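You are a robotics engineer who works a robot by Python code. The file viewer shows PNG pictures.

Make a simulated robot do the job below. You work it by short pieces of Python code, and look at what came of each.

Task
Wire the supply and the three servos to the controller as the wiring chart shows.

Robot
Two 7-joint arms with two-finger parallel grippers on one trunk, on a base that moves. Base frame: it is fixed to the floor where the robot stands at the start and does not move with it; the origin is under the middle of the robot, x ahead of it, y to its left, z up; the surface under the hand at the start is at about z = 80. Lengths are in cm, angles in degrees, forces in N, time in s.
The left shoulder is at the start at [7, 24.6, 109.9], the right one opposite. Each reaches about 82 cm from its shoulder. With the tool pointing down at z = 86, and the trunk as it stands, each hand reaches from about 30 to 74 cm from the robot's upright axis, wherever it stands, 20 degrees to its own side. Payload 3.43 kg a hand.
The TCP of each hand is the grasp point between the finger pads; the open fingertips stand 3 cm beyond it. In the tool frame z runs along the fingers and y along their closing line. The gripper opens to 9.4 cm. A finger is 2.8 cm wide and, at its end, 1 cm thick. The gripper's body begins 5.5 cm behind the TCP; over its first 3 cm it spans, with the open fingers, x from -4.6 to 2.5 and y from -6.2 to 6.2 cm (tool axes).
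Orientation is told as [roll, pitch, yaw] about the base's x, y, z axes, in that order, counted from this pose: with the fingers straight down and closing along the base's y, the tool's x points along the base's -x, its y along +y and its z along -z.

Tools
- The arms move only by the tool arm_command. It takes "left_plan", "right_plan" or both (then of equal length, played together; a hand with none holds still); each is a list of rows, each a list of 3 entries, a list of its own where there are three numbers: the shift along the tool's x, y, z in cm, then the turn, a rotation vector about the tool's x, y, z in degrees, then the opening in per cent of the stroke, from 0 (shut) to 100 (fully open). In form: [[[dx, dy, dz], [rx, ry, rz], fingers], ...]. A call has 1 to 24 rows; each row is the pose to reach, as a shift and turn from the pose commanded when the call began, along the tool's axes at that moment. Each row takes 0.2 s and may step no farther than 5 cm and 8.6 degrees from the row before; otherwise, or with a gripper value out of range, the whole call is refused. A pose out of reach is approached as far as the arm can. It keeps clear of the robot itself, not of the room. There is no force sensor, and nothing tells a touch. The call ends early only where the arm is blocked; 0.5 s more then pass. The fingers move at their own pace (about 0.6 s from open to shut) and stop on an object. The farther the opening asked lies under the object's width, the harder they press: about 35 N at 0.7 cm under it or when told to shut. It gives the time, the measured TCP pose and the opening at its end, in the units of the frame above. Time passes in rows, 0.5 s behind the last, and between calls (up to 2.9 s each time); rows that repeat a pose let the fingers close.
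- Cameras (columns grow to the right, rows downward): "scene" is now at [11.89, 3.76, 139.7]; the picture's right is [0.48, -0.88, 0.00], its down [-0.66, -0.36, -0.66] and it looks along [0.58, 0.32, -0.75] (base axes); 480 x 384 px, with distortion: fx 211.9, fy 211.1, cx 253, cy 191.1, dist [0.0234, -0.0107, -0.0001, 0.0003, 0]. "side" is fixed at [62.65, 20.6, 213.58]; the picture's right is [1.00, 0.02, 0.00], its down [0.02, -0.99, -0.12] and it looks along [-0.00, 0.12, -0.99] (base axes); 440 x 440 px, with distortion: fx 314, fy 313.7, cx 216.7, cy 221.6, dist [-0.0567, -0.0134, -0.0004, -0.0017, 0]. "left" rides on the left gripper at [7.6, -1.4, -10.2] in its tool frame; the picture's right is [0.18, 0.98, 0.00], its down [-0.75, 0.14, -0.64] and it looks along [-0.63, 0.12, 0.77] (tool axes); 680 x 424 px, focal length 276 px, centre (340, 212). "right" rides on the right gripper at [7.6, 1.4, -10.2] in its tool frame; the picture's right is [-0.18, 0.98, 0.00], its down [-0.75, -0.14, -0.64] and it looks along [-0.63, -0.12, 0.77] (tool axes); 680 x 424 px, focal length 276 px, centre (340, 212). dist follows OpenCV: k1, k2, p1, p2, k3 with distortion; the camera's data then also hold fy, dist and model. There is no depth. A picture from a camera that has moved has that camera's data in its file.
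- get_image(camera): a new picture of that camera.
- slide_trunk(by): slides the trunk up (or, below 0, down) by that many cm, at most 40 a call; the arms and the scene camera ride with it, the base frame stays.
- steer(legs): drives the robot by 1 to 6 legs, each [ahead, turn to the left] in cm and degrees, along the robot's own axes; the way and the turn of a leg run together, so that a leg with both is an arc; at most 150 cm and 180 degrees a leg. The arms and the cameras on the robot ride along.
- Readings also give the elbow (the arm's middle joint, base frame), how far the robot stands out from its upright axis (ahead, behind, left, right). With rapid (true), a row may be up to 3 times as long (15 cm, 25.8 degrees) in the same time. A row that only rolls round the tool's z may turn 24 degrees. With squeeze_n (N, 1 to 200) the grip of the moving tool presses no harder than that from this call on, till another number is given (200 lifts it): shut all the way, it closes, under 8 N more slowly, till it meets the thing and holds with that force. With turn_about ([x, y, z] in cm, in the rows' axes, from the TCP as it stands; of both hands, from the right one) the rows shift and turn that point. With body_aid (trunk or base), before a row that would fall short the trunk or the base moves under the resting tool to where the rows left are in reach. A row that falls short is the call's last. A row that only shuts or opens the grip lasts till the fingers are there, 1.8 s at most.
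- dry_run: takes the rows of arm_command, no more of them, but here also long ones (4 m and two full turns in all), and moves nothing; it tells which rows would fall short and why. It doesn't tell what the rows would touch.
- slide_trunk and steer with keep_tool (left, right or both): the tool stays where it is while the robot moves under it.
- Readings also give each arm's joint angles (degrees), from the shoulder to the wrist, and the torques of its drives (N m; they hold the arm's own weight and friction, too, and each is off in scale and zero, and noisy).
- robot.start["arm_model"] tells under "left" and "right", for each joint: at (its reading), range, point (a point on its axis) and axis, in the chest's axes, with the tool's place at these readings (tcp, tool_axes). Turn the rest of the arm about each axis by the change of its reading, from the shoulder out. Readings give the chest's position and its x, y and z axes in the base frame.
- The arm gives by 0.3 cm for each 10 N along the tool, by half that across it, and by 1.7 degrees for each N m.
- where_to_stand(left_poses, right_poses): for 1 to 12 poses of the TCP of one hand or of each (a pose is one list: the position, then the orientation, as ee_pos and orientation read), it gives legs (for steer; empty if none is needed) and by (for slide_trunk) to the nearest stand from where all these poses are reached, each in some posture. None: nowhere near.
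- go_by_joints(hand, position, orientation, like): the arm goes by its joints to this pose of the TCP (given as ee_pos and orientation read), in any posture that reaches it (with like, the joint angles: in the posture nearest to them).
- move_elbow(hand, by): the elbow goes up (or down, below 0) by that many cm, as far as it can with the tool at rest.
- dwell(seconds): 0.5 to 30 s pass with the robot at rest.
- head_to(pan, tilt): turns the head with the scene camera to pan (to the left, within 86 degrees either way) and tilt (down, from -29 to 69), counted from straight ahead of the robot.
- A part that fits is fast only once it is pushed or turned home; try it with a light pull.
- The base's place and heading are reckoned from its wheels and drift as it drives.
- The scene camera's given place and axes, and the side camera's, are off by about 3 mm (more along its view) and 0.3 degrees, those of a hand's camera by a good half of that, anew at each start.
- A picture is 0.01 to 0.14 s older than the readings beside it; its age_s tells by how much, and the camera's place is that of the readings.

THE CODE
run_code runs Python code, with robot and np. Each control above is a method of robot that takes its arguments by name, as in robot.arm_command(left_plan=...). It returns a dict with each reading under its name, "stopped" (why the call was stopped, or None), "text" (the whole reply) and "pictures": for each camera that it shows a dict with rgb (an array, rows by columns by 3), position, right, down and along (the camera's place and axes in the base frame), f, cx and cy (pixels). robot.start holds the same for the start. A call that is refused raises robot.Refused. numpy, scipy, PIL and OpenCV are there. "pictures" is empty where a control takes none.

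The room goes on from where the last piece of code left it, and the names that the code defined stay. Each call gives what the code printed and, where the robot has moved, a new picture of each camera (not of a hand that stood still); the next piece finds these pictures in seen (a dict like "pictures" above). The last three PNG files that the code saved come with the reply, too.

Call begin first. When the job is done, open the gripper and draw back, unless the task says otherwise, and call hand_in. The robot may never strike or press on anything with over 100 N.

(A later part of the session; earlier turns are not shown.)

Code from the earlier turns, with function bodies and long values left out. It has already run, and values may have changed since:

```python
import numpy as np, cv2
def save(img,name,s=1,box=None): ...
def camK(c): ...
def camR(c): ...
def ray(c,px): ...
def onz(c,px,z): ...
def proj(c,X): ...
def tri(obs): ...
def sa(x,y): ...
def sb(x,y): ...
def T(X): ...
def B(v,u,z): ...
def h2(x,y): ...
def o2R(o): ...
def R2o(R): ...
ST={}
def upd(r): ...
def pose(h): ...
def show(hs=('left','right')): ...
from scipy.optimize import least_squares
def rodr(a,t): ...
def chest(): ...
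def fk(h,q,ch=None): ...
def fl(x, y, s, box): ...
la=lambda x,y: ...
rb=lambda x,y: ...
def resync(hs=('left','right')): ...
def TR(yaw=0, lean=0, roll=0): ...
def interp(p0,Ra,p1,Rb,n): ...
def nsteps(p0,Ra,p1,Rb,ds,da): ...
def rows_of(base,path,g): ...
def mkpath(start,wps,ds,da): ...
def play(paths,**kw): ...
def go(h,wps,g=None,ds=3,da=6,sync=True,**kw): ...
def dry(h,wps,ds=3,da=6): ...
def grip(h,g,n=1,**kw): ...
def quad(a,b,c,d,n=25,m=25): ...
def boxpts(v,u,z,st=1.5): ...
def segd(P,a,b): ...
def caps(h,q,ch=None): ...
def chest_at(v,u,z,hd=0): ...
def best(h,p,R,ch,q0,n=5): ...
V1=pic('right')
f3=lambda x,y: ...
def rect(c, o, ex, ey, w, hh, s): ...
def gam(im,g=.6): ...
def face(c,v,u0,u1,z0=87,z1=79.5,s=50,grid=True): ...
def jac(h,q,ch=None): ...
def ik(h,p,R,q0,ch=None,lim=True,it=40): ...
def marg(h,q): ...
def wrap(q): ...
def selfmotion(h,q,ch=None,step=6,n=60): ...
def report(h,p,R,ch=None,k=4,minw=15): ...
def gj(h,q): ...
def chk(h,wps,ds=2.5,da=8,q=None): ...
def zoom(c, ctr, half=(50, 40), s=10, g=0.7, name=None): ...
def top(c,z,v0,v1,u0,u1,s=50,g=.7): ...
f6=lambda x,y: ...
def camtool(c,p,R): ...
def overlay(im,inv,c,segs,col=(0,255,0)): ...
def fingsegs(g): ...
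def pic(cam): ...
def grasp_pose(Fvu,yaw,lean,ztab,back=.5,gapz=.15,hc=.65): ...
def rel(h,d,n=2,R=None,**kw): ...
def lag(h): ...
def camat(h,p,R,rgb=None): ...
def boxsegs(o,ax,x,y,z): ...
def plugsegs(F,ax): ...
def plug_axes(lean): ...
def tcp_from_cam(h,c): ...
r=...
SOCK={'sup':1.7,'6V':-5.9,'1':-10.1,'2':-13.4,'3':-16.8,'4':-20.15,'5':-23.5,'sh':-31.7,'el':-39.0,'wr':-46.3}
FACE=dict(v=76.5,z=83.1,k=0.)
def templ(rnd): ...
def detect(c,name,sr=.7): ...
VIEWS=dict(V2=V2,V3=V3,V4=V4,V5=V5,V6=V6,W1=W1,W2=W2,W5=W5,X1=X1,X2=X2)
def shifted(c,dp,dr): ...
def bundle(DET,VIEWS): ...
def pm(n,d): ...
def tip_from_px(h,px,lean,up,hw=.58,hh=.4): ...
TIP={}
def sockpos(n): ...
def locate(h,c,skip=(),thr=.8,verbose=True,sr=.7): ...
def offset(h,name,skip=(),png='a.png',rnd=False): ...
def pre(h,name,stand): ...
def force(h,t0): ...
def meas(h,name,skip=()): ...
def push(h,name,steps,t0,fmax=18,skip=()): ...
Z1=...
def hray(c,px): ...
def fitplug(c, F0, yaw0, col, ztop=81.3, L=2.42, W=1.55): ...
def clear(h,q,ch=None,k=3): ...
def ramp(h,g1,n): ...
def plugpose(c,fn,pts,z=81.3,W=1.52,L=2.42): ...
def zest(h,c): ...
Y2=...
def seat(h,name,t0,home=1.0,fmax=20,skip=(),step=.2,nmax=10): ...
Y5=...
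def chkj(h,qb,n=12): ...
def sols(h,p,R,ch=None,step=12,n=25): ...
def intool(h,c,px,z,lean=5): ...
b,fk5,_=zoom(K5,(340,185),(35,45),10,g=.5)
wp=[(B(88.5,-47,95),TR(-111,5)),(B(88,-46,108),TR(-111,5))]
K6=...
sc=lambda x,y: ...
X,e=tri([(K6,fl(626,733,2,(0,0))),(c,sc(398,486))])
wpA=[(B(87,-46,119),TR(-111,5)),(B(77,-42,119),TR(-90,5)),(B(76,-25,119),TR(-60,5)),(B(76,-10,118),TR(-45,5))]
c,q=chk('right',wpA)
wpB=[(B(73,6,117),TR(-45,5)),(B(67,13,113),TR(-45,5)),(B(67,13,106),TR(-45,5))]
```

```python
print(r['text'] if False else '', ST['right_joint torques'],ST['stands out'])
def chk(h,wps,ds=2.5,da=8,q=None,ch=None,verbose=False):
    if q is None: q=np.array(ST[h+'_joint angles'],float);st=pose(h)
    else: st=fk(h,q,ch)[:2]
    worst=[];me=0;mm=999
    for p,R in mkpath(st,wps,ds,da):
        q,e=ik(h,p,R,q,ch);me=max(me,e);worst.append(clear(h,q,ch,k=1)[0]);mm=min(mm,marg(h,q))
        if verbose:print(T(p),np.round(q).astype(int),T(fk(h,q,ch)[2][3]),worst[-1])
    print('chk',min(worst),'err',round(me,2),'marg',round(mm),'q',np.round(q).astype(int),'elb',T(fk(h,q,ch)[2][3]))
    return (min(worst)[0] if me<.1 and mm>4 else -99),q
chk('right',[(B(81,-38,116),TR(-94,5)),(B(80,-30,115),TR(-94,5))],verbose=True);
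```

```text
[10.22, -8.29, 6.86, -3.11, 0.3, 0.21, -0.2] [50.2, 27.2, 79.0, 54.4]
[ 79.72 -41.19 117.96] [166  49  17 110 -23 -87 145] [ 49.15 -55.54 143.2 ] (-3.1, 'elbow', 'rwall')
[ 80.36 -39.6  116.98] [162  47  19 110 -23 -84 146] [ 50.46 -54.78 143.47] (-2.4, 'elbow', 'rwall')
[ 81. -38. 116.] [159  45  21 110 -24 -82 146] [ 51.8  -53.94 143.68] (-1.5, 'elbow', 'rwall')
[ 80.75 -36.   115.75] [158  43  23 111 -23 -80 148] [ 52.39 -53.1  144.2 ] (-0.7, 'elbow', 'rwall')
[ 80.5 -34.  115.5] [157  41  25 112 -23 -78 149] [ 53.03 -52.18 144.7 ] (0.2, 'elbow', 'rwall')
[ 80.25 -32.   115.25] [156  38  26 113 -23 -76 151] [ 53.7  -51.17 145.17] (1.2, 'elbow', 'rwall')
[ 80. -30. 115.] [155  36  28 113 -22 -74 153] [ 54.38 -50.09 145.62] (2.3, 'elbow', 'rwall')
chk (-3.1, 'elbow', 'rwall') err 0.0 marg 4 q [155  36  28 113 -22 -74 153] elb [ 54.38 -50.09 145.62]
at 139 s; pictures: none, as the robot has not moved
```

```python
go('right',[(B(81,-38,116),TR(-94,5)),(B(80,-30,115),TR(-94,5))],ds=1.2);show(['right']);print(ST['right_joint torques'],clear('right',ST['right_joint angles']))
wpA=[(B(77,-22,115),TR(-80,5)),(B(76,-10,115),TR(-45,5))]
c,q=chk('right',wpA,ds=4,verbose=True)
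wpB=[(B(73,6,114),TR(-35,5)),(B(68,12,112),TR(-35,5)),(B(68,12,106),TR(-35,5))]
c2,q2=chk('right',wpB,q=q,ds=4,verbose=True)
```

```text
right vuz [ 79.86 -29.87 114.95] ori [  0.    5.  -93.7] gap 1.28 elb [ 54.17 -50.02 145.88] q [155.1  35.7  27.9 113.7 -22.2 -73.5 152.3]
base [ 34.05  -9.8  124.76] 0.40000000000000213 t 144.7 stopped None
[11.57, -2.88, 5.14, -3.17, 0.28, 0.15, -0.24] [(2.3, 'elbow', 'rwall'), (4.3, 'fore1', 'rwall'), (4.3, 'upper', 'rwall')]
[ 78.9  -27.25 114.97] [154  33  32 115 -22 -73 151] [ 54.93 -48.96 146.1 ] (3.4, 'elbow', 'rwall')
[ 77.95 -24.62 114.98] [152  31  35 115 -21 -72 150] [ 55.61 -47.84 146.4 ] (4.6, 'elbow', 'rwall')
[ 77. -22. 115.] [151  29  39 116 -20 -72 149] [ 56.34 -46.57 146.66] (5.8, 'elbow', 'rwall')
[ 76.8 -19.6 115. ] [148  26  43 114 -20 -72 146] [ 57.59 -45.31 146.46] (7.1, 'elbow', 'rwall')
[ 76.6 -17.2 115. ] [145  24  46 112 -20 -73 142] [ 58.8  -43.93 146.18] (8.5, 'elbow', 'rwall')
[ 76.4 -14.8 115. ] [143  21  50 109 -19 -75 138] [ 59.97 -42.44 145.82] (10.0, 'elbow', 'rwall')
[ 76.2 -12.4 115. ] [140  18  53 107 -19 -76 134] [ 61.08 -40.83 145.37] (11.6, 'elbow', 'rwall')
[ 76. -10. 115.] [138  14  56 103 -19 -78 130] [ 62.11 -39.13 144.82] (13.3, 'elbow', 'rwall')
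chk (3.4, 'elbow', 'rwall') err 0.0 marg 16 q [138  14  56 103 -19 -78 130] elb [ 62.11 -39.13 144.82]
[ 75.4  -6.8 114.8] [136   9  58 100 -18 -78 131] [ 62.77 -36.53 144.59] (14.3, 'body1', 'chart')
[ 74.8  -3.6 114.6] [135   4  60  96 -17 -78 131] [ 63.27 -33.86 144.16] (13.9, 'body1', 'chart')
[ 74.2  -0.4 114.4] [133  -1  62  91 -16 -79 131] [ 63.58 -31.13 143.54] (13.5, 'body1', 'chart')
[ 73.6   2.8 114.2] [132  -7  64  86 -15 -80 131] [ 63.7  -28.36 142.71] (13.1, 'body1', 'chart')
[ 73.   6. 114.] [130 -12  65  79 -14 -82 131] [ 63.6  -25.54 141.64] (12.7, 'body1', 'chart')
[ 71.33   8.   113.33] [130 -16  66  78 -13 -82 133] [ 63.11 -23.83 141.29] (11.4, 'body1', 'chart')
[ 69.67  10.   112.67] [130 -19  67  76 -13 -81 135] [ 62.53 -22.09 140.84] (10.5, 'body1', 'chart')
[ 68.  12. 112.] [120 -20  75  74 -24 -87 145] [ 64.5  -21.55 137.34] (10.0, 'body2', 'chart')
[ 68.  12. 109.] [118 -21  73  75 -28 -84 144] [ 64.94 -21.21 136.11] (7.5, 'body1', 'chart')
[ 68.  12. 106.] [115 -22  70  75 -31 -80 143] [ 65.3  -20.79 134.78] (5.3, 'body1', 'chart')
chk (5.3, 'body1', 'chart') err 0.01 marg 1 q [115 -22  70  75 -31 -80 143] elb [ 65.3  -20.79 134.78]
at 145 s; pictures: scene, right, side
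```

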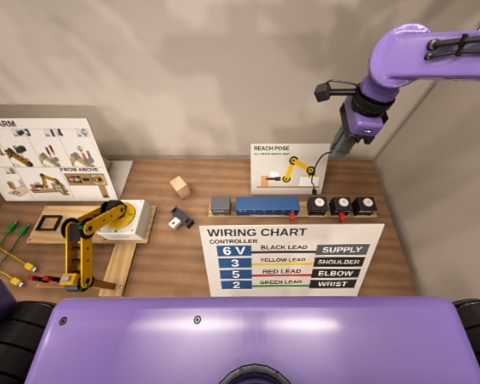

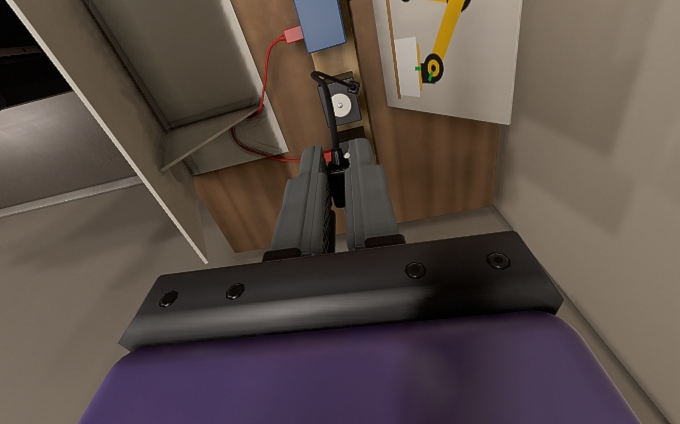

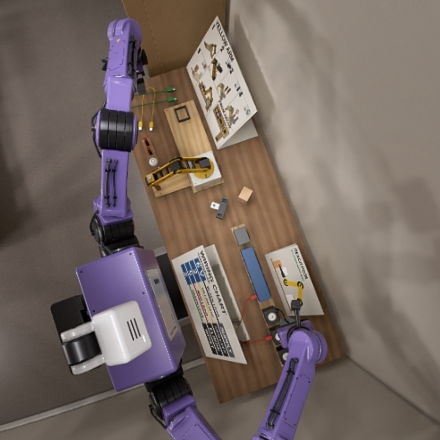

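```python
go('right',wpA,sync=False,ds=1.5,da=4);show(['right'])
r=upd(robot.move_elbow(hand='right',by=-8));show(['right'])
wpB=[(B(73,6,114),TR(-35,5)),(B(68,12,112),TR(-35,5)),(B(68,12,106),TR(-35,5))]
c2,q2=chk('right',wpB,ds=2)
wpC=[(B(74,8,101),TR(-25,5)),(B(76,2,95),TR(-10,5)),(B(75,-3,91),TR(0,5)),(B(72.5,-6,86.5),TR(0,5))]
c3,q3=chk('right',wpC,q=q2,ds=4,verbose=True)
```

```text
right vuz [ 75.76 -10.16 115.05] ori [  0.    5.4 -44.9] gap 1.28 elb [ 62.13 -39.35 145.21] q [137.6  14.8  56.2 104.  -18.7 -77.4 130.4]
base [ 34.05  -9.8  124.77] 0.40000000000000213 t 151.2 stopped None
right vuz [ 75.82 -10.15 115.04] ori [  0.    5.4 -44.9] gap 1.28 elb [ 66.25 -42.79 137.58] q [118.   23.   75.9 104.  -32.3 -94.7 148.9]
base [ 34.05  -9.8  124.96] 0.40000000000000213 t 152.3 stopped None
chk (5.3, 'body1', 'chart') err 0.0 marg 3 q [108 -20  76  75 -38 -86 149] elb [ 66.74 -21.58 132.35]
[ 70.    10.67 104.33] [105 -18  74  75 -40 -86 143] [ 67.56 -22.61 131.13] (4.5, 'body1', 'chart')
[ 72.     9.33 102.67] [102 -16  73  74 -43 -86 138] [ 68.25 -23.57 129.86] (5.0, 'body1', 'chart')
[ 74.   8. 101.] [ 99 -14  72  72 -45 -86 132] [ 68.8  -24.44 128.55] (6.7, 'body1', 'chart')
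[74.67  6.   99.  ] [ 97 -11  71  75 -48 -85 126] [ 69.45 -26.03 127.49] (6.7, 'cam', 'chart')
[75.33  4.   97.  ] [ 95  -8  70  77 -51 -83 120] [ 69.95 -27.56 126.36] (4.8, 'cam', 'chart')
[76.  2. 95.] [ 93  -5  69  78 -54 -82 114] [ 70.3  -29.05 125.2 ] (4.1, 'cam', 'chart')
[75.5 -0.5 93. ] [ 91  -1  67  83 -58 -80 109] [ 70.61 -31.13 124.38] (4.0, 'cam', 'chart')
[75. -3. 91.] [ 90   3  66  87 -62 -79 105] [ 70.74 -33.13 123.51] (4.4, 'cam', 'chart')
[73.75 -4.5  88.75] [ 88   5  64  90 -66 -76 105] [ 70.71 -34.19 122.62] (4.4, 'cam', 'chart')
[72.5 -6.  86.5] [ 86   7  62  93 -70 -73 106] [ 70.61 -35.16 121.68] (4.3, 'body2', 'boxes')
chk (4.0, 'cam', 'chart') err 0.0 marg 5 q [ 86   7  62  93 -70 -73 106] elb [ 70.61 -35.16 121.68]
at 152 s; pictures: scene, right, side
```

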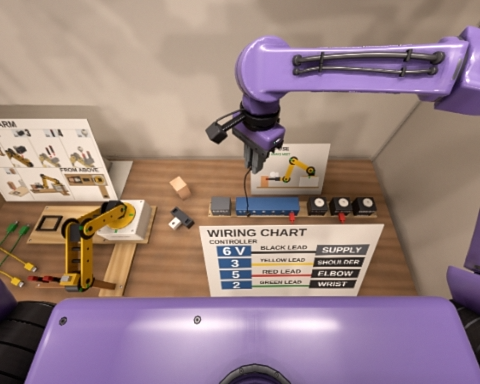

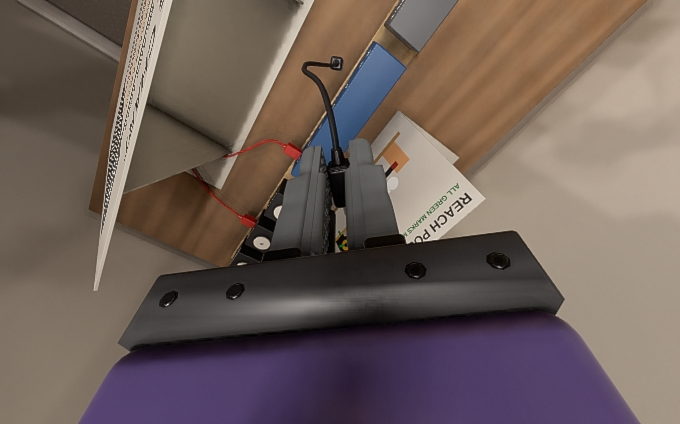

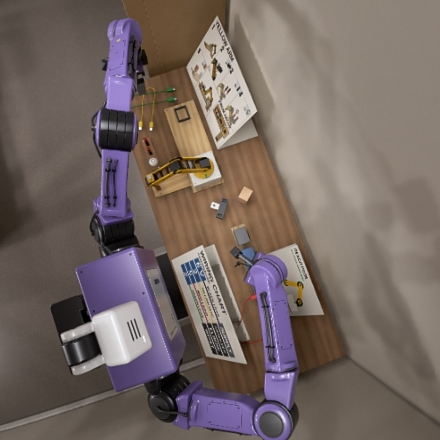

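```python
wpB=[(B(74,4,114.5),TR(-40,5)),(B(68,10,113),TR(-40,5))]
c2,q2=chk('right',wpB+[(B(68,10,106),TR(-40,5))],ds=2)
if c2>3:
    go('right',wpB,sync=False,ds=1.2,da=4);upd(robot.dwell(seconds=2))
    go('right',[(B(68,10,108),TR(-40,5))],sync=False,ds=1);show(['right'])
    K7=pic('right');c=pic('scene');save(K7['rgb'][::-1,::-1],'a.png',2);save(c['rgb'],'b.png',5,(120,110,280,280))
```

```text
chk (4.1, 'body1', 'chart') err 0.0 marg 7 q [110 -16  75  81 -39 -83 154] elb [ 67.32 -23.5  133.38]
right vuz [ 67.72   9.94 108.03] ori [  0.2   4.9 -40.1] gap 1.28 elb [ 67.13 -23.86 134.63] q [112.3 -15.4  76.4  81.8 -36.7 -85.  154.8]
base [ 34.05  -9.8  124.85] 0.40000000000000213 t 162.4 stopped None
at 163 s; pictures: scene, right, side, a.png, b.png
```

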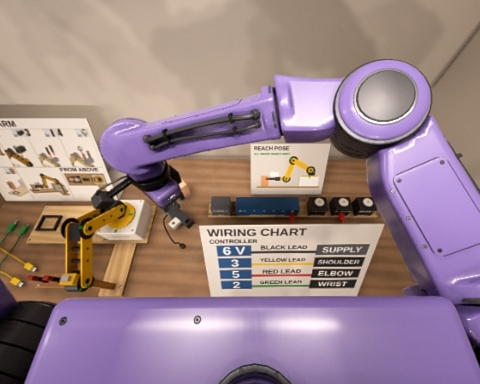

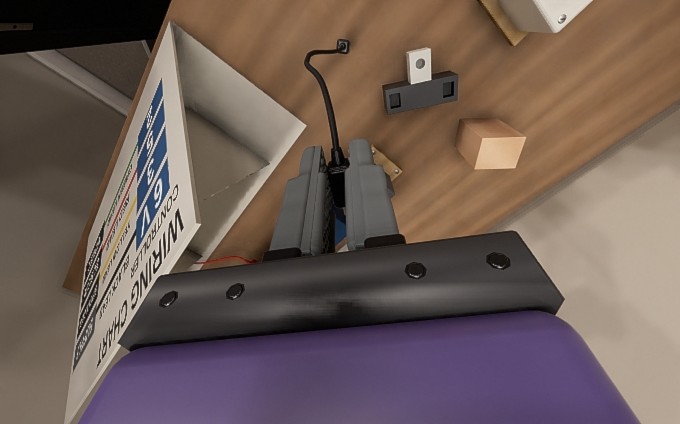

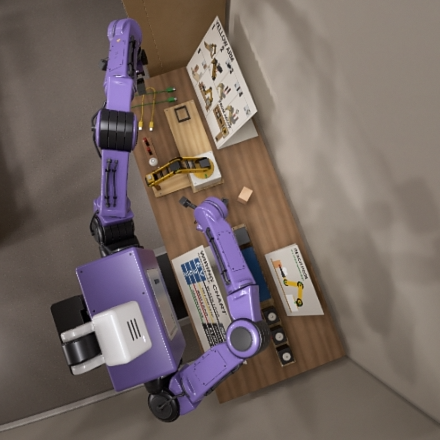

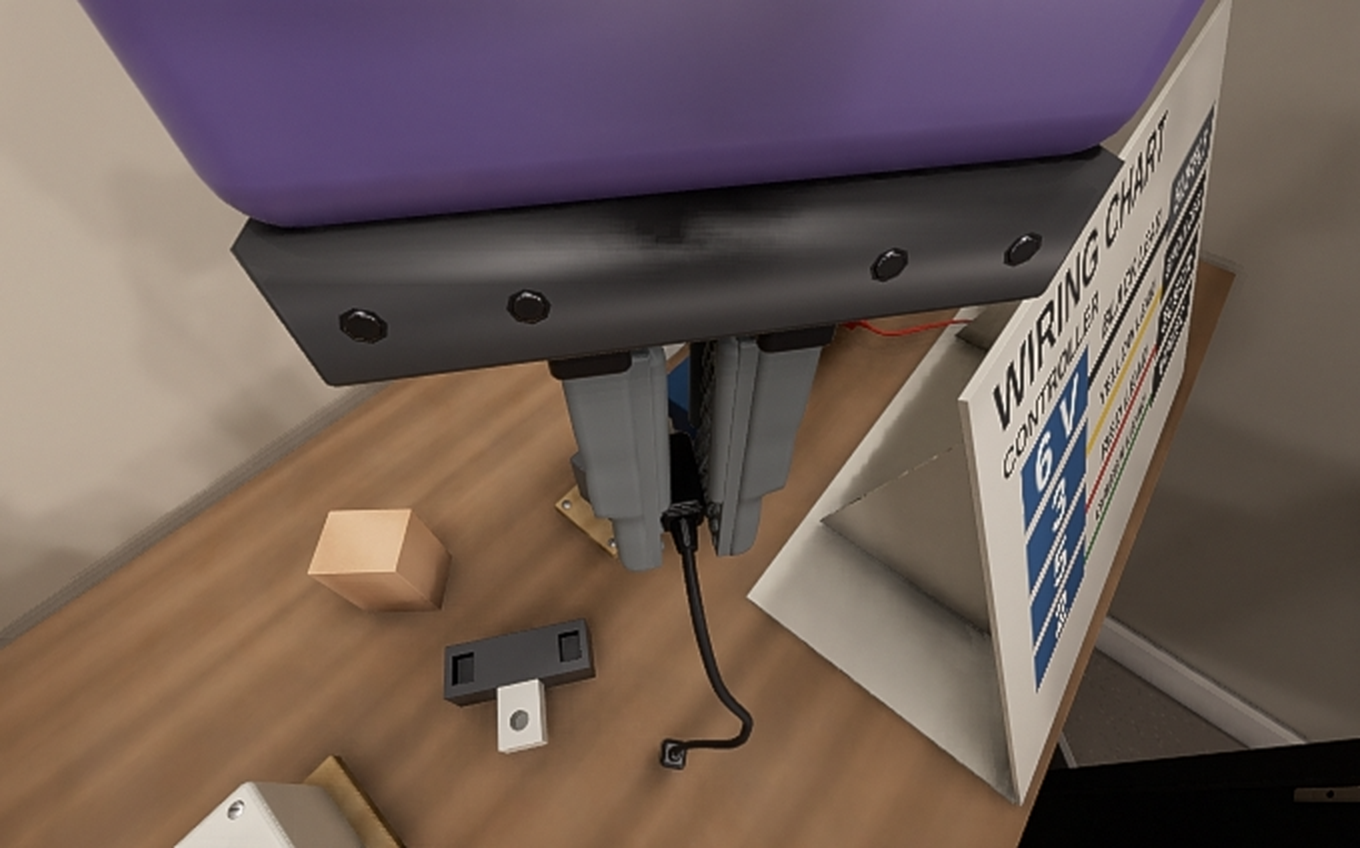

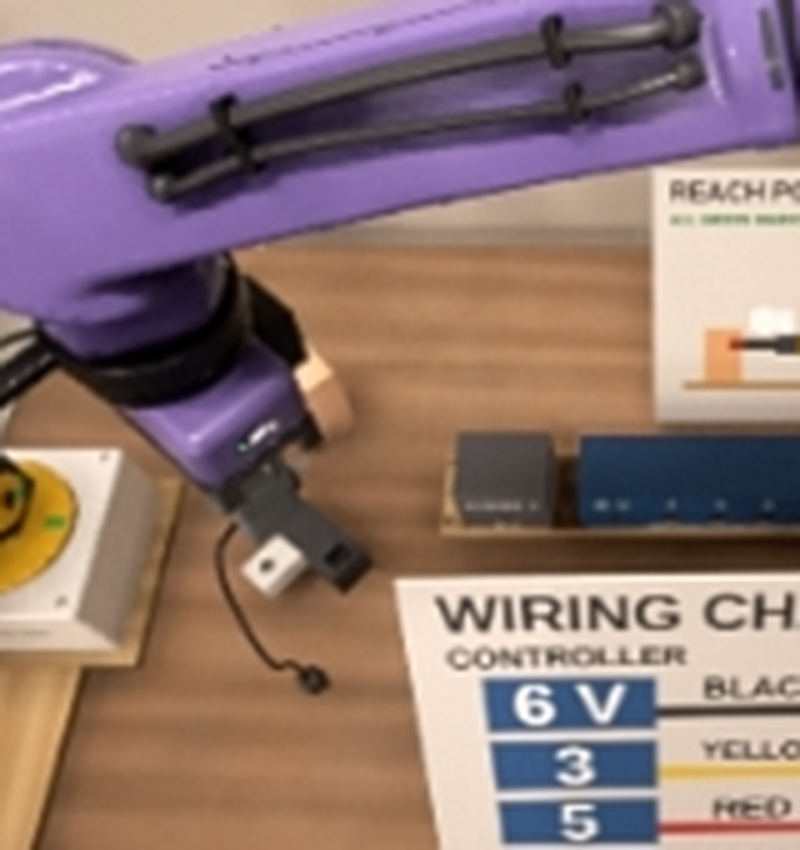

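```python
wp=[(B(68.5,10,106),TR(-40,5)),(B(73,7,102.5),TR(-30,5)),(B(76,3,97),TR(-15,5))]
c2,q2=chk('right',wp,ds=2)
if c2>2.5:
    go('right',wp,sync=False,ds=1,da=3);show(['right'])
    K7=pic('right');c=pic('scene');save(K7['rgb'][::-1,::-1],'a.png',2);save(c['rgb'],'b.png',5,(120,110,280,280))
```

```text
chk (3.9, 'body1', 'chart') err 0.0 marg 7 q [ 95  -6  70  78 -51 -84 119] elb [ 70.08 -28.46 126.31]
right vuz [75.82  2.86 96.99] ori [ -0.1   5.2 -15.2] gap 1.28 elb [ 70.   -28.28 126.4 ] q [ 95.1  -6.   69.8  78.4 -50.9 -83.5 119.4]
base [ 34.05  -9.8  124.88] 0.40000000000000213 t 166.7 stopped None
at 167 s; pictures: scene, right, side, a.png, b.png
```

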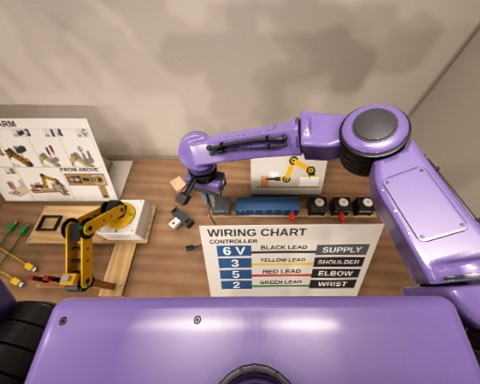

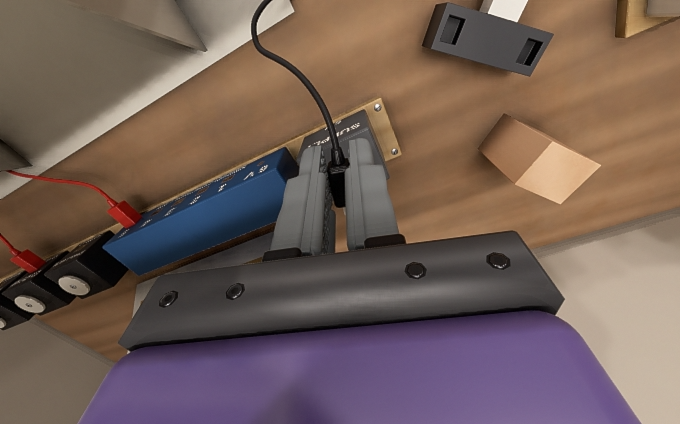

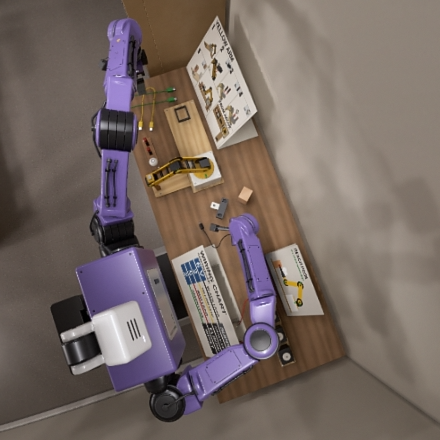

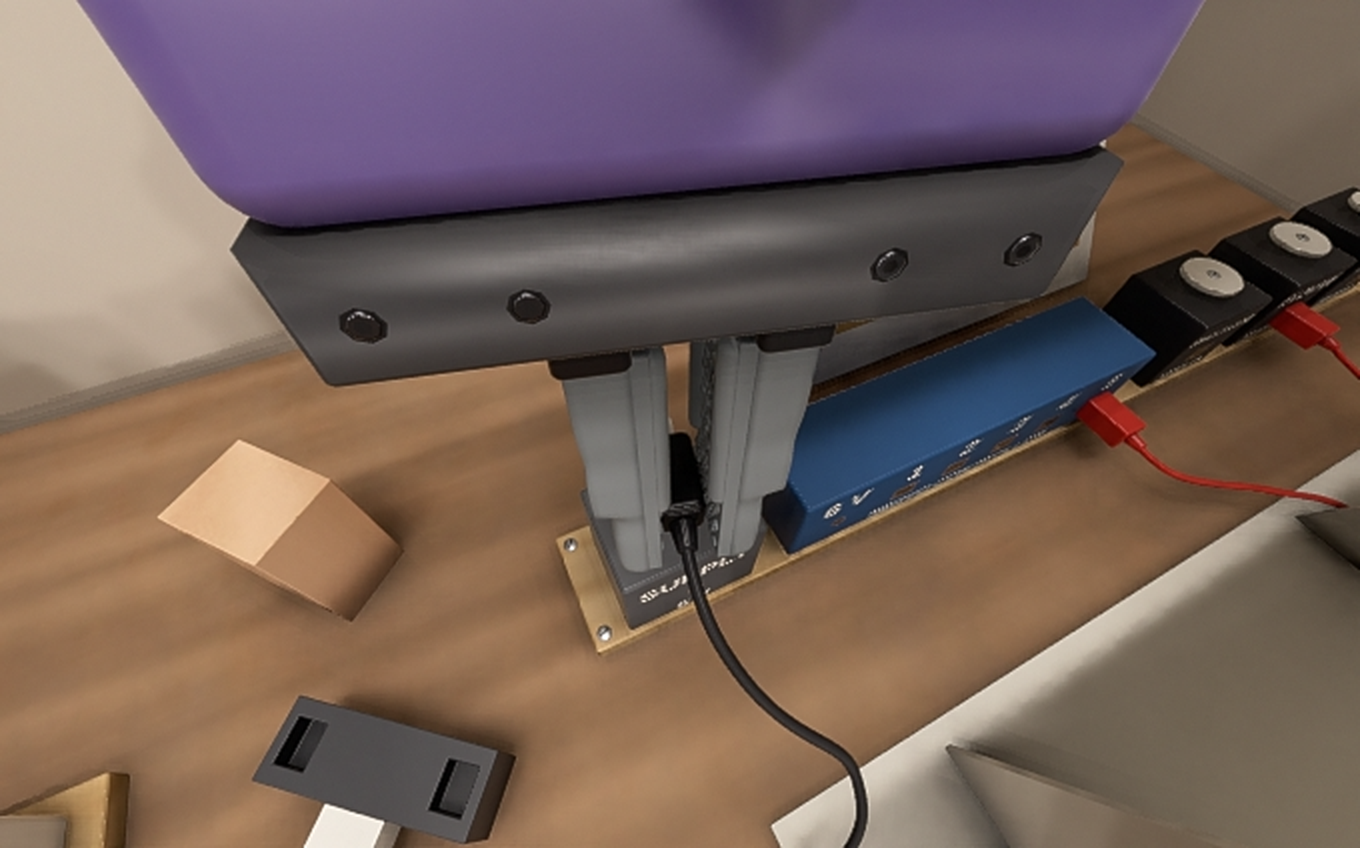

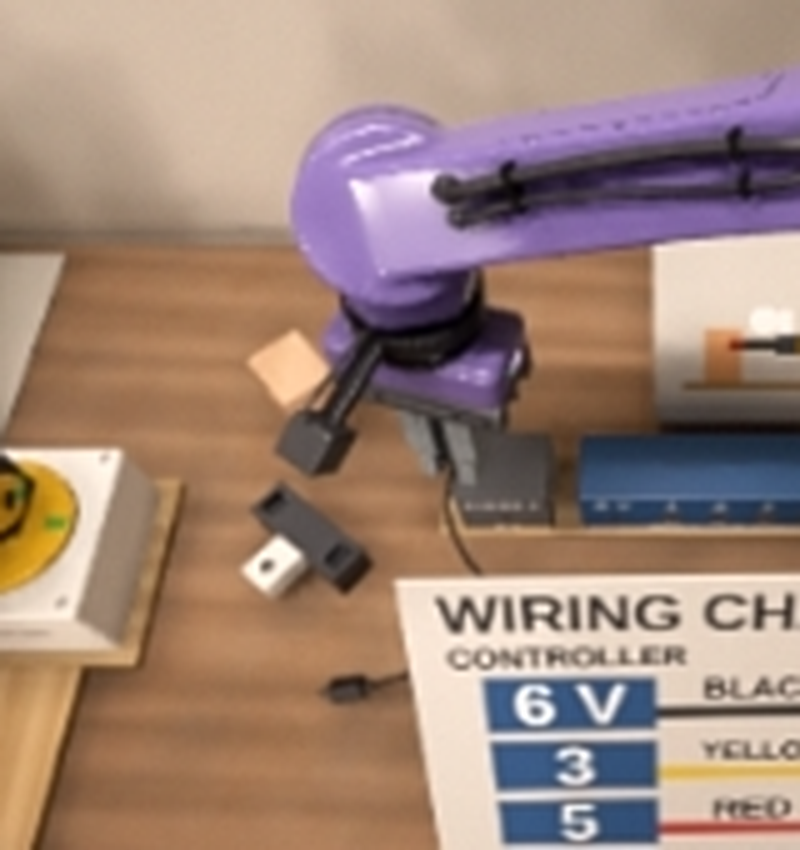

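```python
p,R=pre('right','6V',.8);R=TR(0,5);print(T(p))
wp=[(B(74.5,-3,92),TR(0,5)),(B(72.6,-5.5,89.5),R),(p,R)]
c2,q2=chk('right',wp,ds=2)
if c2>2.5:
    go('right',wp,sync=False,ds=1.2,da=4);show(['right'])
    e,Y1=offset('right','6V',skip=('5','el'),rnd=True)
```

```text
[72.88 -6.05 85.79]
chk (3.0, 'cam', 'chart') err 0.0 marg 20 q [ 85   7  62  92 -71 -73 105] elb [ 70.45 -35.11 121.03]
right vuz [72.63 -6.19 85.74] ori [0.1 4.9 0. ] gap 1.28 elb [ 70.54 -35.27 121.09] q [ 84.8   7.   61.7  91.9 -71.2 -72.4 105.4]
base [ 34.05  -9.8  125.16] 0.40000000000000213 t 170.9 stopped None
used {'2': 0.92, '3': 0.87, '4': 0.84} shift [ 0.09 -0.08 -0.19] [ 0.02  0.01 -0.01] res 0.19
tip-socket (v,u,z) [-0.87  0.   -0.26] plug yaw,pitch,roll [0.43 0.12 0.11] lag [-0.25 -0.14 -0.05]
at 171 s; pictures: scene, right, side, a.png
```

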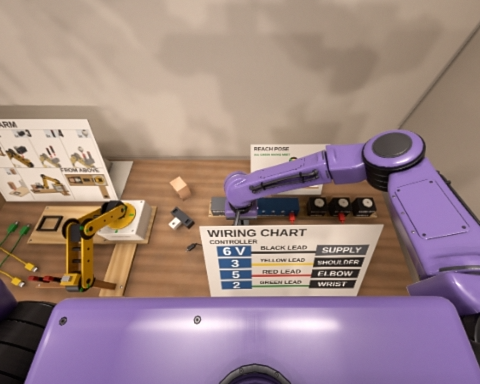

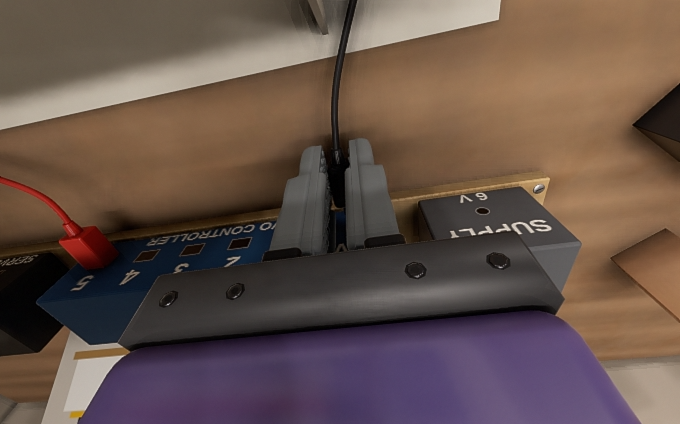

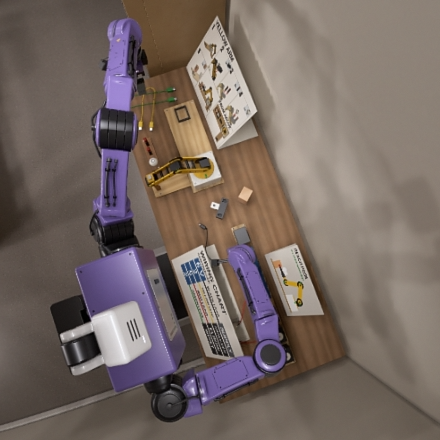

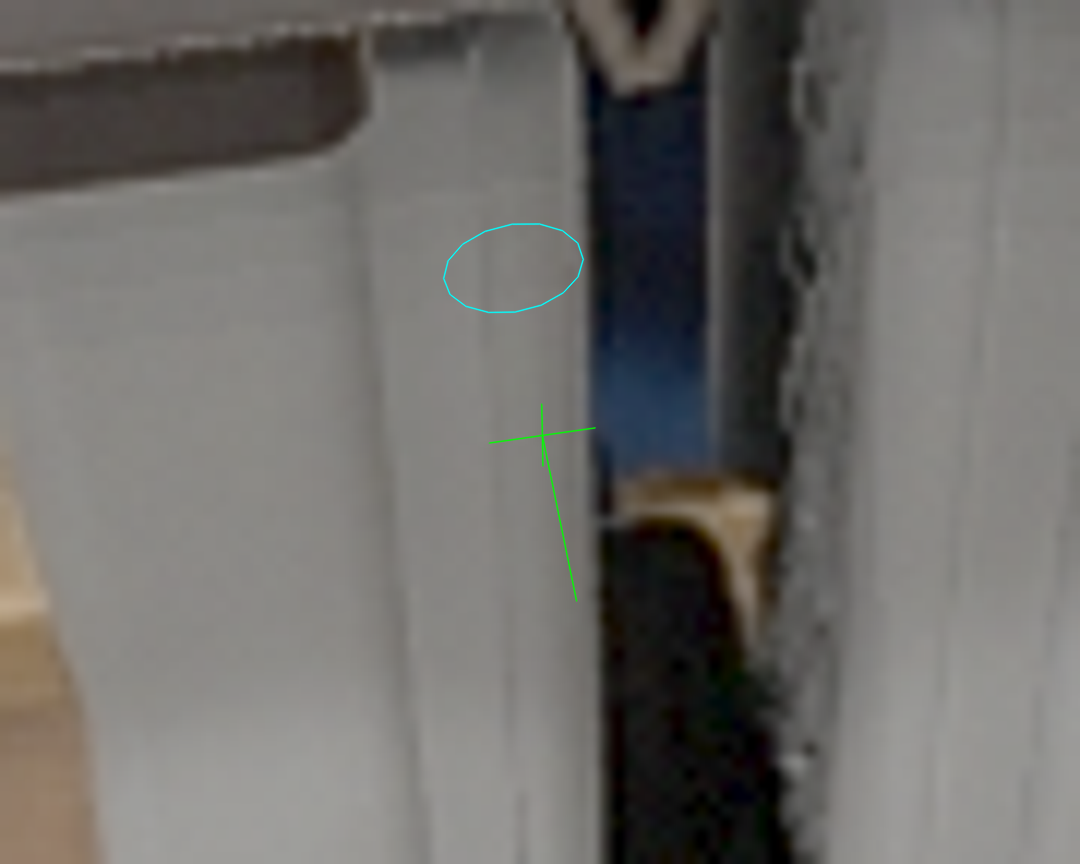

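```python
print(detect(Y1,'sup'))
VIEWS.update(Y1=Y1,Y5=Y5,Y2=Y2,Z1=Z1)
DET=[]
for vn,c in VIEWS.items():
    for n in SOCK:
        d=detect(c,n,.7)
        if d and d[1]>(.72 if n=='sup' else .8): DET.append((vn,n,d[0],d[1]))
print([(a,b,round(s,2)) for a,b,_,s in DET if b in('sup','6V')])
v_,z_,k_,us_=bundle(DET,VIEWS)
save(face(Y1,76.45,6,-12,s=70),'a.png')
```

```text
(array([482.09, 210.55]), 0.7642595767974854, array([76.51,  1.71, 83.26]))
[('V2', 'sup', 0.81), ('V3', 'sup', 0.77), ('V4', '6V', 0.93), ('V5', '6V', 0.93), ('Y1', 'sup', 0.76)]
v,z,k 76.38598008941771 83.21397445681568 0.005670163244066652 sd [0.03 0.04 0.  ] {'sup': np.float64(1.64), '6V': np.float64(-6.06), '1': np.float64(-10.05), '2': np.float64(-13.35), '3': np.float64(-16.66), '4': np.float64(-19.96), '5': np.float64(-23.26), 'sh': np.float64(-32.38), 'el': np.float64(-40.59), 'wr': np.float64(-48.85)}
0.9121243061890709
[[ 0.02 -0.    0.   -0.   -0.01 -0.01]
 [-0.02  0.01 -0.06  0.12  0.08  0.04]
 [ 0.01  0.09 -0.06  0.09  0.04  0.09]
 [ 0.01 -0.02  0.02  0.03 -0.   -0.04]
 [ 0.02 -0.12  0.04  0.02  0.    0.05]
 [ 0.02  0.06  0.06  0.05 -0.04  0.02]
 [-0.01  0.02  0.    0.01  0.01  0.01]
 [-0.05  0.06  0.08  0.13  0.03  0.  ]
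 [ 0.05  0.01 -0.    0.02 -0.02  0.06]
 [ 0.07 -0.01 -0.12  0.05  0.04  0.01]
 [-0.04 -0.03 -0.01  0.02  0.04 -0.06]
 [-0.07 -0.01 -0.04  0.    0.06 -0.02]
 [-0.02 -0.05  0.1   0.04 -0.02  0.02]]
at 171 s; pictures: a.png
```

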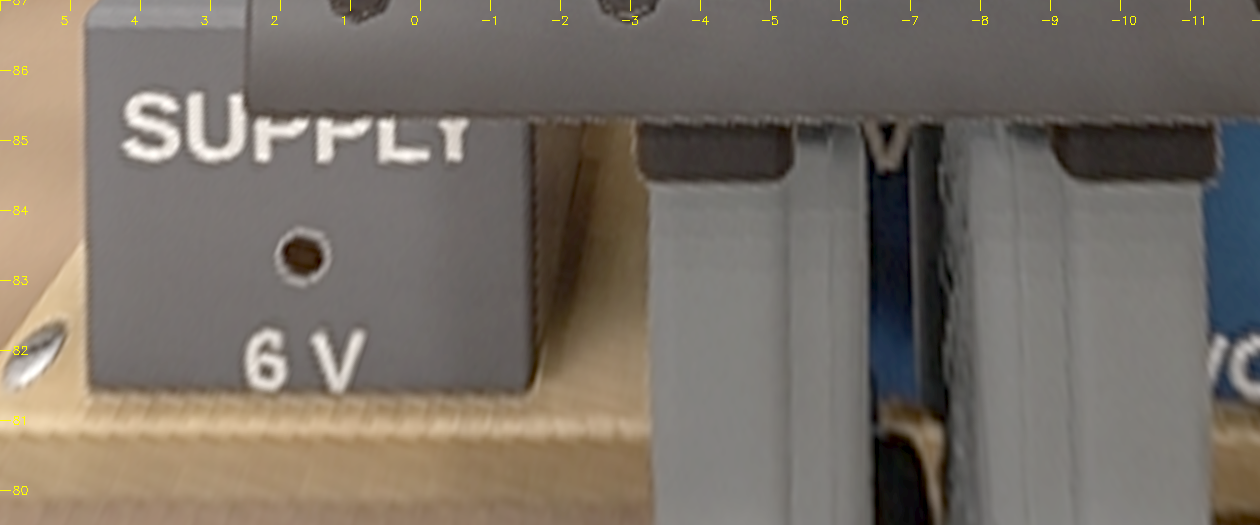

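```python
FACE.update(v=v_,z=z_,k=k_);SOCK.update({n:float(u) for n,u in us_.items()})
PLUGGED={'5','el'}
def locate(h,c,skip=(),thr=.8,verbose=True,sr=.7):
    ds={n:detect(c,n,sr) for n in SOCK if n not in skip and n not in PLUGGED};ds={n:d for n,d in ds.items() if d and d[1]>(thr-.1 if n=='sup' else thr)}
    if not ds: print('NO REFERENCES');return c
    def f(x):
        cc=shifted(c,x[:3],x[3:])
        return np.concatenate([x[:3]/.5,x[3:]/.15]+[(proj(cc,sockpos(n))[0]-d[0])/.25 for n,d in ds.items()])
    s=least_squares(f,np.zeros(6))
    if verbose:print('used',{n:round(d[1],2) for n,d in ds.items()},'shift',T(s.x[:3]),s.x[3:],'res',round(np.abs(s.fun[6:]).max(),2))
    return shifted(c,s.x[:3],s.x[3:])
e,Y1=offset('right','6V',rnd=True,png=None)
rel('right',(-e[0]-.35,-e[1],-e[2]));e,Y2=offset('right','6V',rnd=True,png=None)
rel('right',(-e[0]-.2,-e[1],-e[2]));e,Y2=offset('right','6V',rnd=True)
```

```text
used {'sup': 0.76, '2': 0.92, '3': 0.87, '4': 0.84} shift [ 0.07 -0.05 -0.13] [0.07 0.03 0.  ] res 0.43
tip-socket (v,u,z) [-0.9   0.03 -0.2 ] plug yaw,pitch,roll [0.4  0.12 0.16] lag [-0.25 -0.14 -0.05]
used {'sup': 0.77, '2': 0.92, '3': 0.85, '4': 0.83} shift [-0.11  0.05 -0.06] [0.07 0.03 0.01] res 0.44
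tip-socket (v,u,z) [-0.37 -0.01  0.04] plug yaw,pitch,roll [0.38 0.21 0.19] lag [-0.05 -0.03  0.04]
used {'sup': 0.76, '2': 0.9, '3': 0.85, '4': 0.83} shift [ 0.06 -0.01  0.  ] [0.1  0.04 0.03] res 0.67
tip-socket (v,u,z) [-0.24  0.04 -0.  ] plug yaw,pitch,roll [0.37 0.08 0.13] lag [-0.28 -0.08  0.1 ]
at 172 s; pictures: scene, right, side, a.png
```

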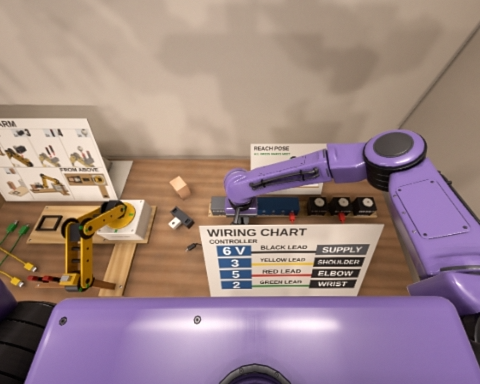

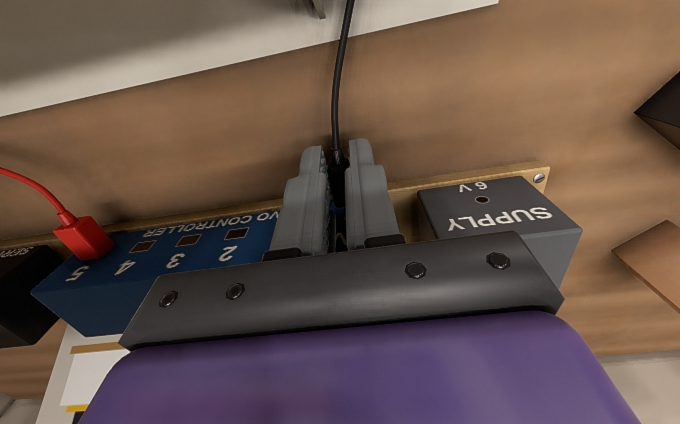

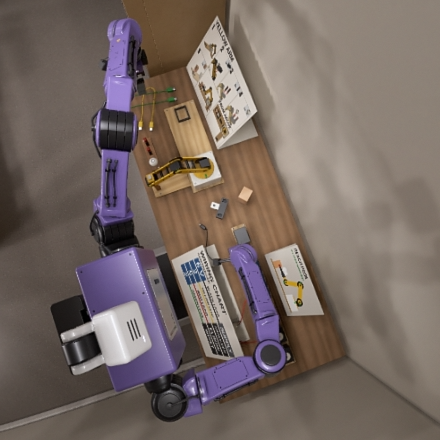

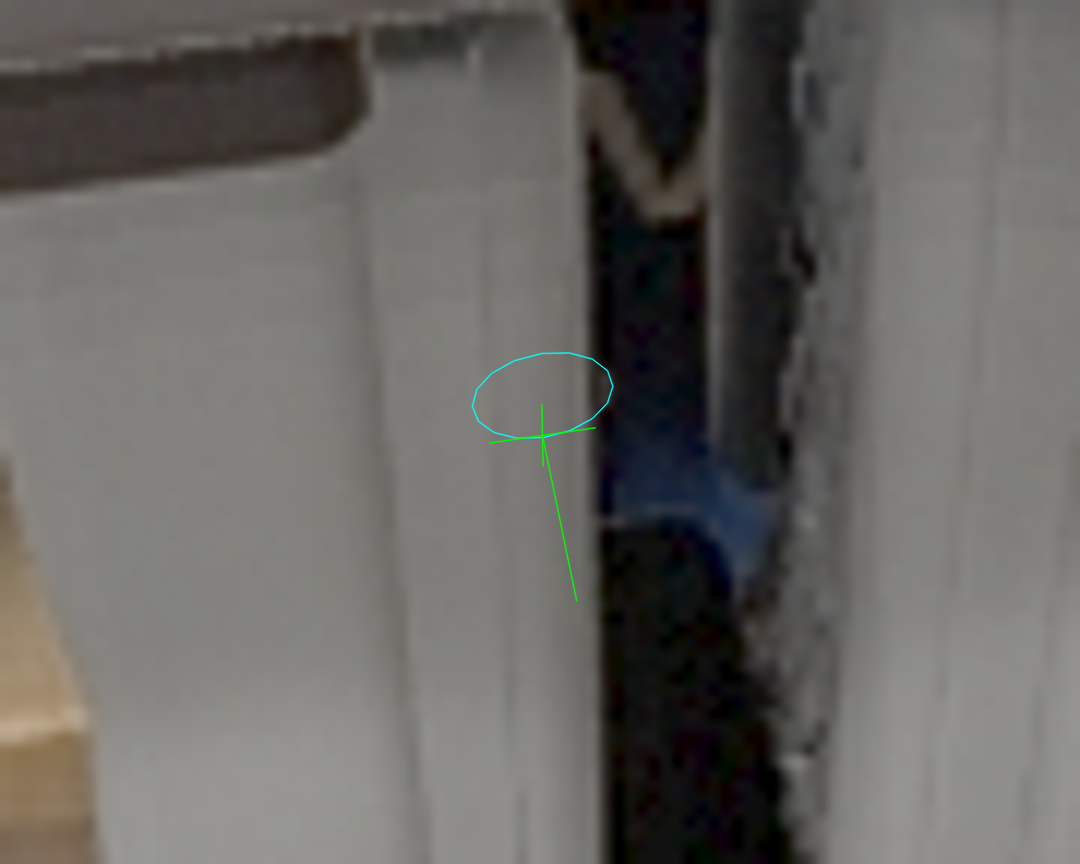

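```python
tq0=np.array(ST['right_joint torques'])
rel('right',(0,-.03,0),n=1)
push('right','6V',[.2,.2,.2,.2],tq0,8)
```

```text
step 0.2 e [-0.07  0.07  0.05] lag [-0.28  0.06  0.01] [-0.2  -0.1  -0.08] F [ 1.16 -0.61 -1.41] gap 1.28
step 0.2 e [0.06 0.06 0.04] lag [-0.39  0.05 -0.01] [-0.2  -0.1  -0.08] F [ 2.05 -1.63 -3.38] gap 1.28
step 0.2 e [0.16 0.06 0.05] lag [-0.44 -0.13  0.06] [-0.1   0.4  -0.19] F [ 4.31 -1.83 -0.92] gap 1.28
step 0.2 e [0.27 0.07 0.05] lag [-0.55  0.08  0.1 ] [-0.1   0.4  -0.19] F [ 6.11 -1.33 -1.87] gap 1.28
at 175 s; pictures: scene, right, side
```

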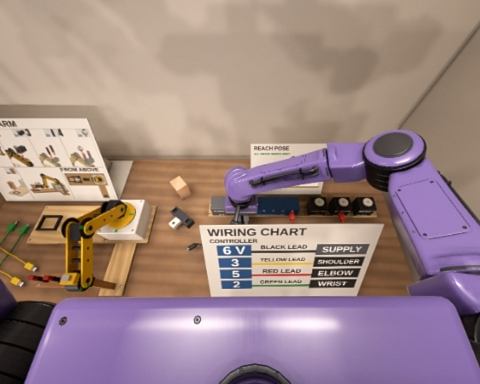

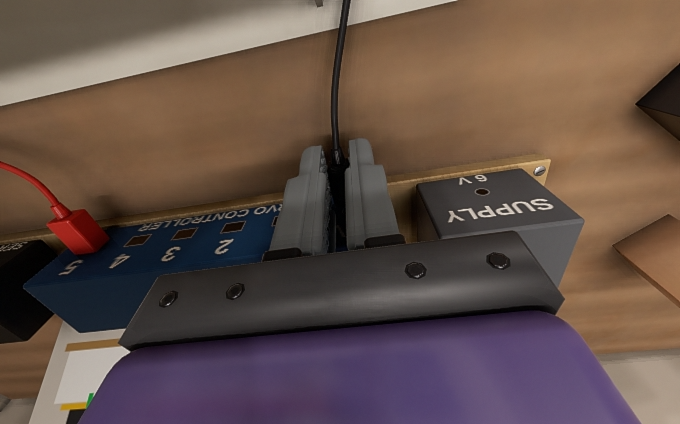

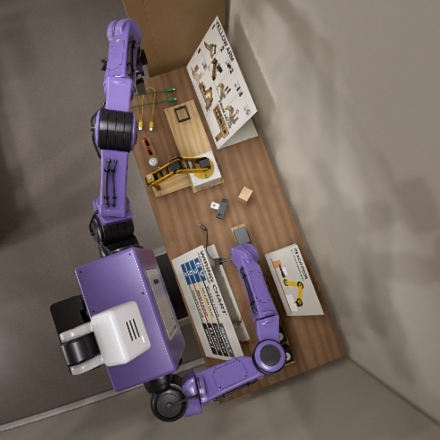

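```python
LAG0={'right':-.2,'left':0.}
def seat(h,name,t0,home=1.0,fmax=20,skip=(),step=.2,nmax=10):
    last=meas(h,name,skip)[0];still=0
    for i in range(nmax):
        rel(h,(step,0,0),n=2);e=meas(h,name,skip);F=force(h,t0);lg=lag(h)[0]
        print('e',e,'lag',lg,'F',F)
        still=still+1 if e[0]-last<.03 else 0;last=e[0]
        if e[0]>home and still>=2: return True
        if np.linalg.norm(F)>fmax or lg[0]-LAG0[h]<-1.15: return False
    return False
ok=seat('right','6V',tq0,home=.75,fmax=18);print(ok)
Y3=pic('right')
a,_,_=zoom(Y2,(340,185),(35,45),10,g=.45);b,_,_=zoom(Y3,(340,185),(35,45),10,g=.45);save(np.hstack([a,b]),'a.png')
```

```text
e [0.35 0.06 0.05] lag [-0.52 -0.1   0.09] F [ 7.87 -0.98 -3.67]
e [0.42 0.06 0.05] lag [-0.69 -0.06  0.03] F [ 9.92 -0.9  -3.53]
e [0.74 0.06 0.06] lag [-0.66 -0.    0.13] F [ 8.56 -0.83 -2.29]
e [0.83 0.06 0.06] lag [-0.64 -0.11  0.03] F [ 9.23 -1.31 -2.82]
e [0.84 0.06 0.06] lag [-0.82 -0.1   0.05] F [12.65 -0.42 -3.14]
e [0.85 0.06 0.05] lag [-1.   -0.1   0.06] F [16.    0.2  -4.01]
True
at 179 s; pictures: scene, right, side, a.png
```

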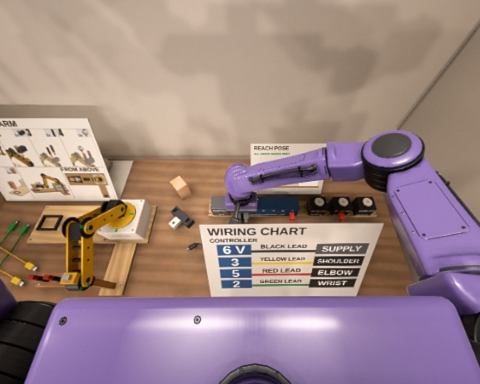

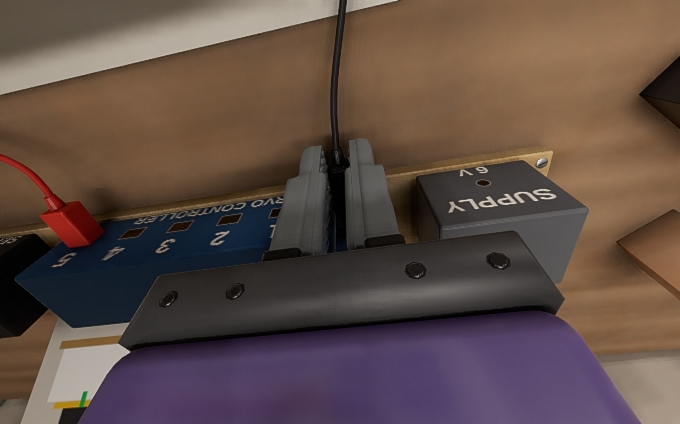

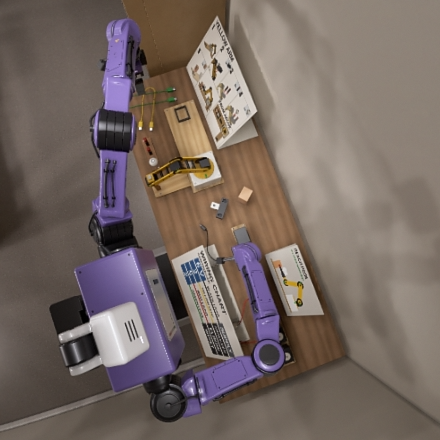

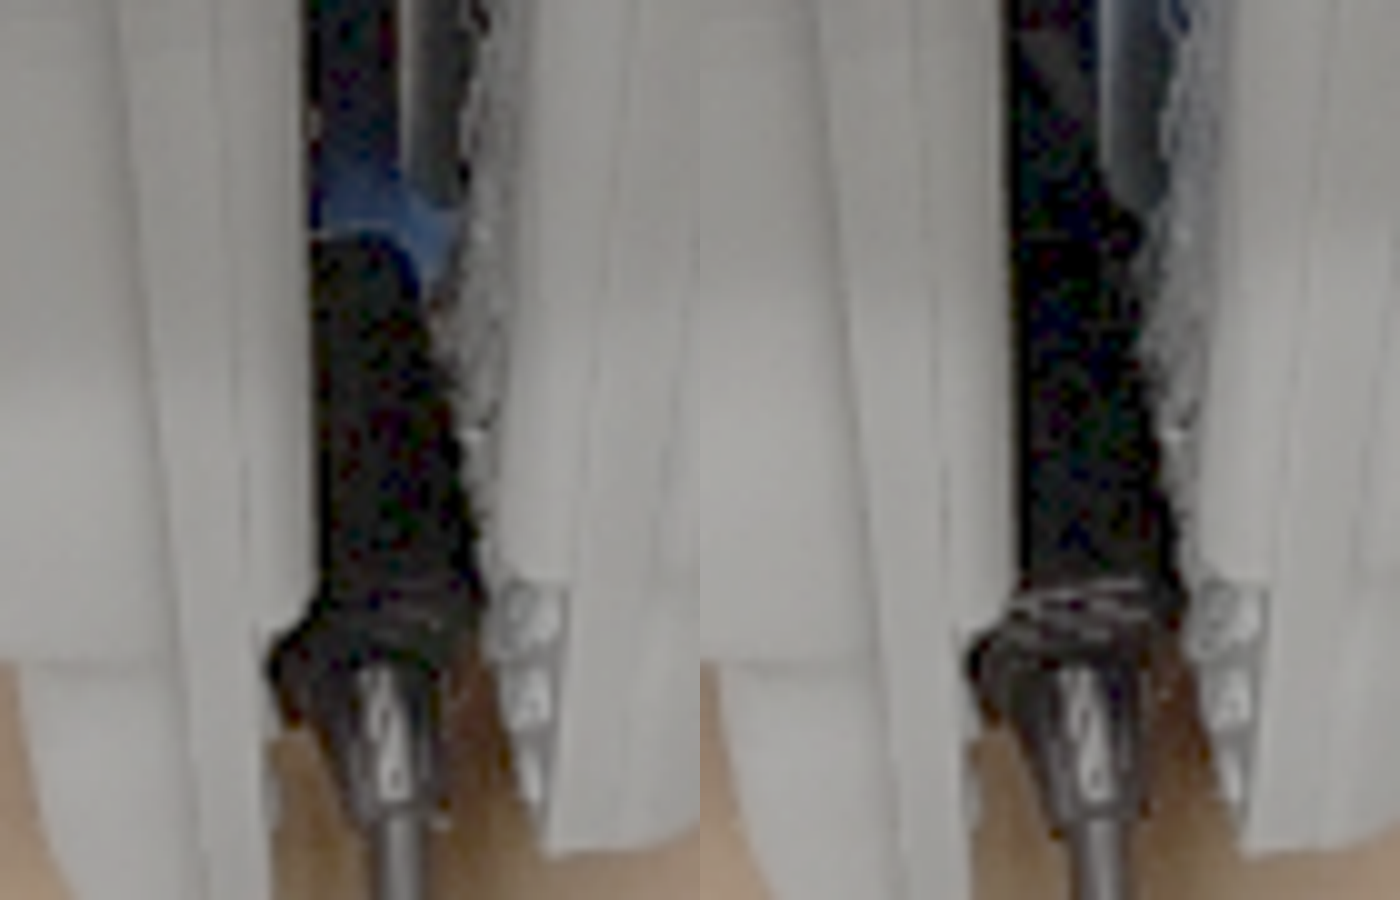

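```python
def release(h,name,t0,g=32,up=3.5):
    lg=lag(h)[0][0]-LAG0[h]
    push(h,name,[lg-.25,.5,-.3],t0,30)
    grip(h,g,2);rel(h,(-.3,0,up),n=4);PLUGGED.add(name)
release('right','6V',tq0)
Y5=pic('right');im,f,inv=zoom(Y5,(340,170),(80,55),9,g=.55,name='a.png')
wp=[(B(75,-12,92),TR(0,5)),(B(77,-22,96),TR(0,5))]
c2,q2=chk('right',wp,ds=2)
```

```text
step -1.0463934796146088 e [0.83 0.06 0.06] lag [-0.01 -0.1   0.02] [-0.3  -0.1   0.03] F [-0.47 -2.52 -2.5 ] gap 1.28
step 0.5 e [0.83 0.06 0.06] lag [-0.49 -0.11  0.03] [-0.2   0.4  -0.08] F [ 7.56 -2.14 -2.5 ] gap 1.28
step -0.3 e [0.83 0.06 0.06] lag [-0.19 -0.11  0.03] [-0.2   0.3  -0.08] F [ 3.92 -2.07  0.09] gap 1.28
chk (2.1, 'elbow', 'rwall') err 0.0 marg 33 q [ 99  39  63 111 -62 -82  93] elb [ 65.79 -50.26 127.71]
at 183 s; pictures: scene, right, side, a.png
```

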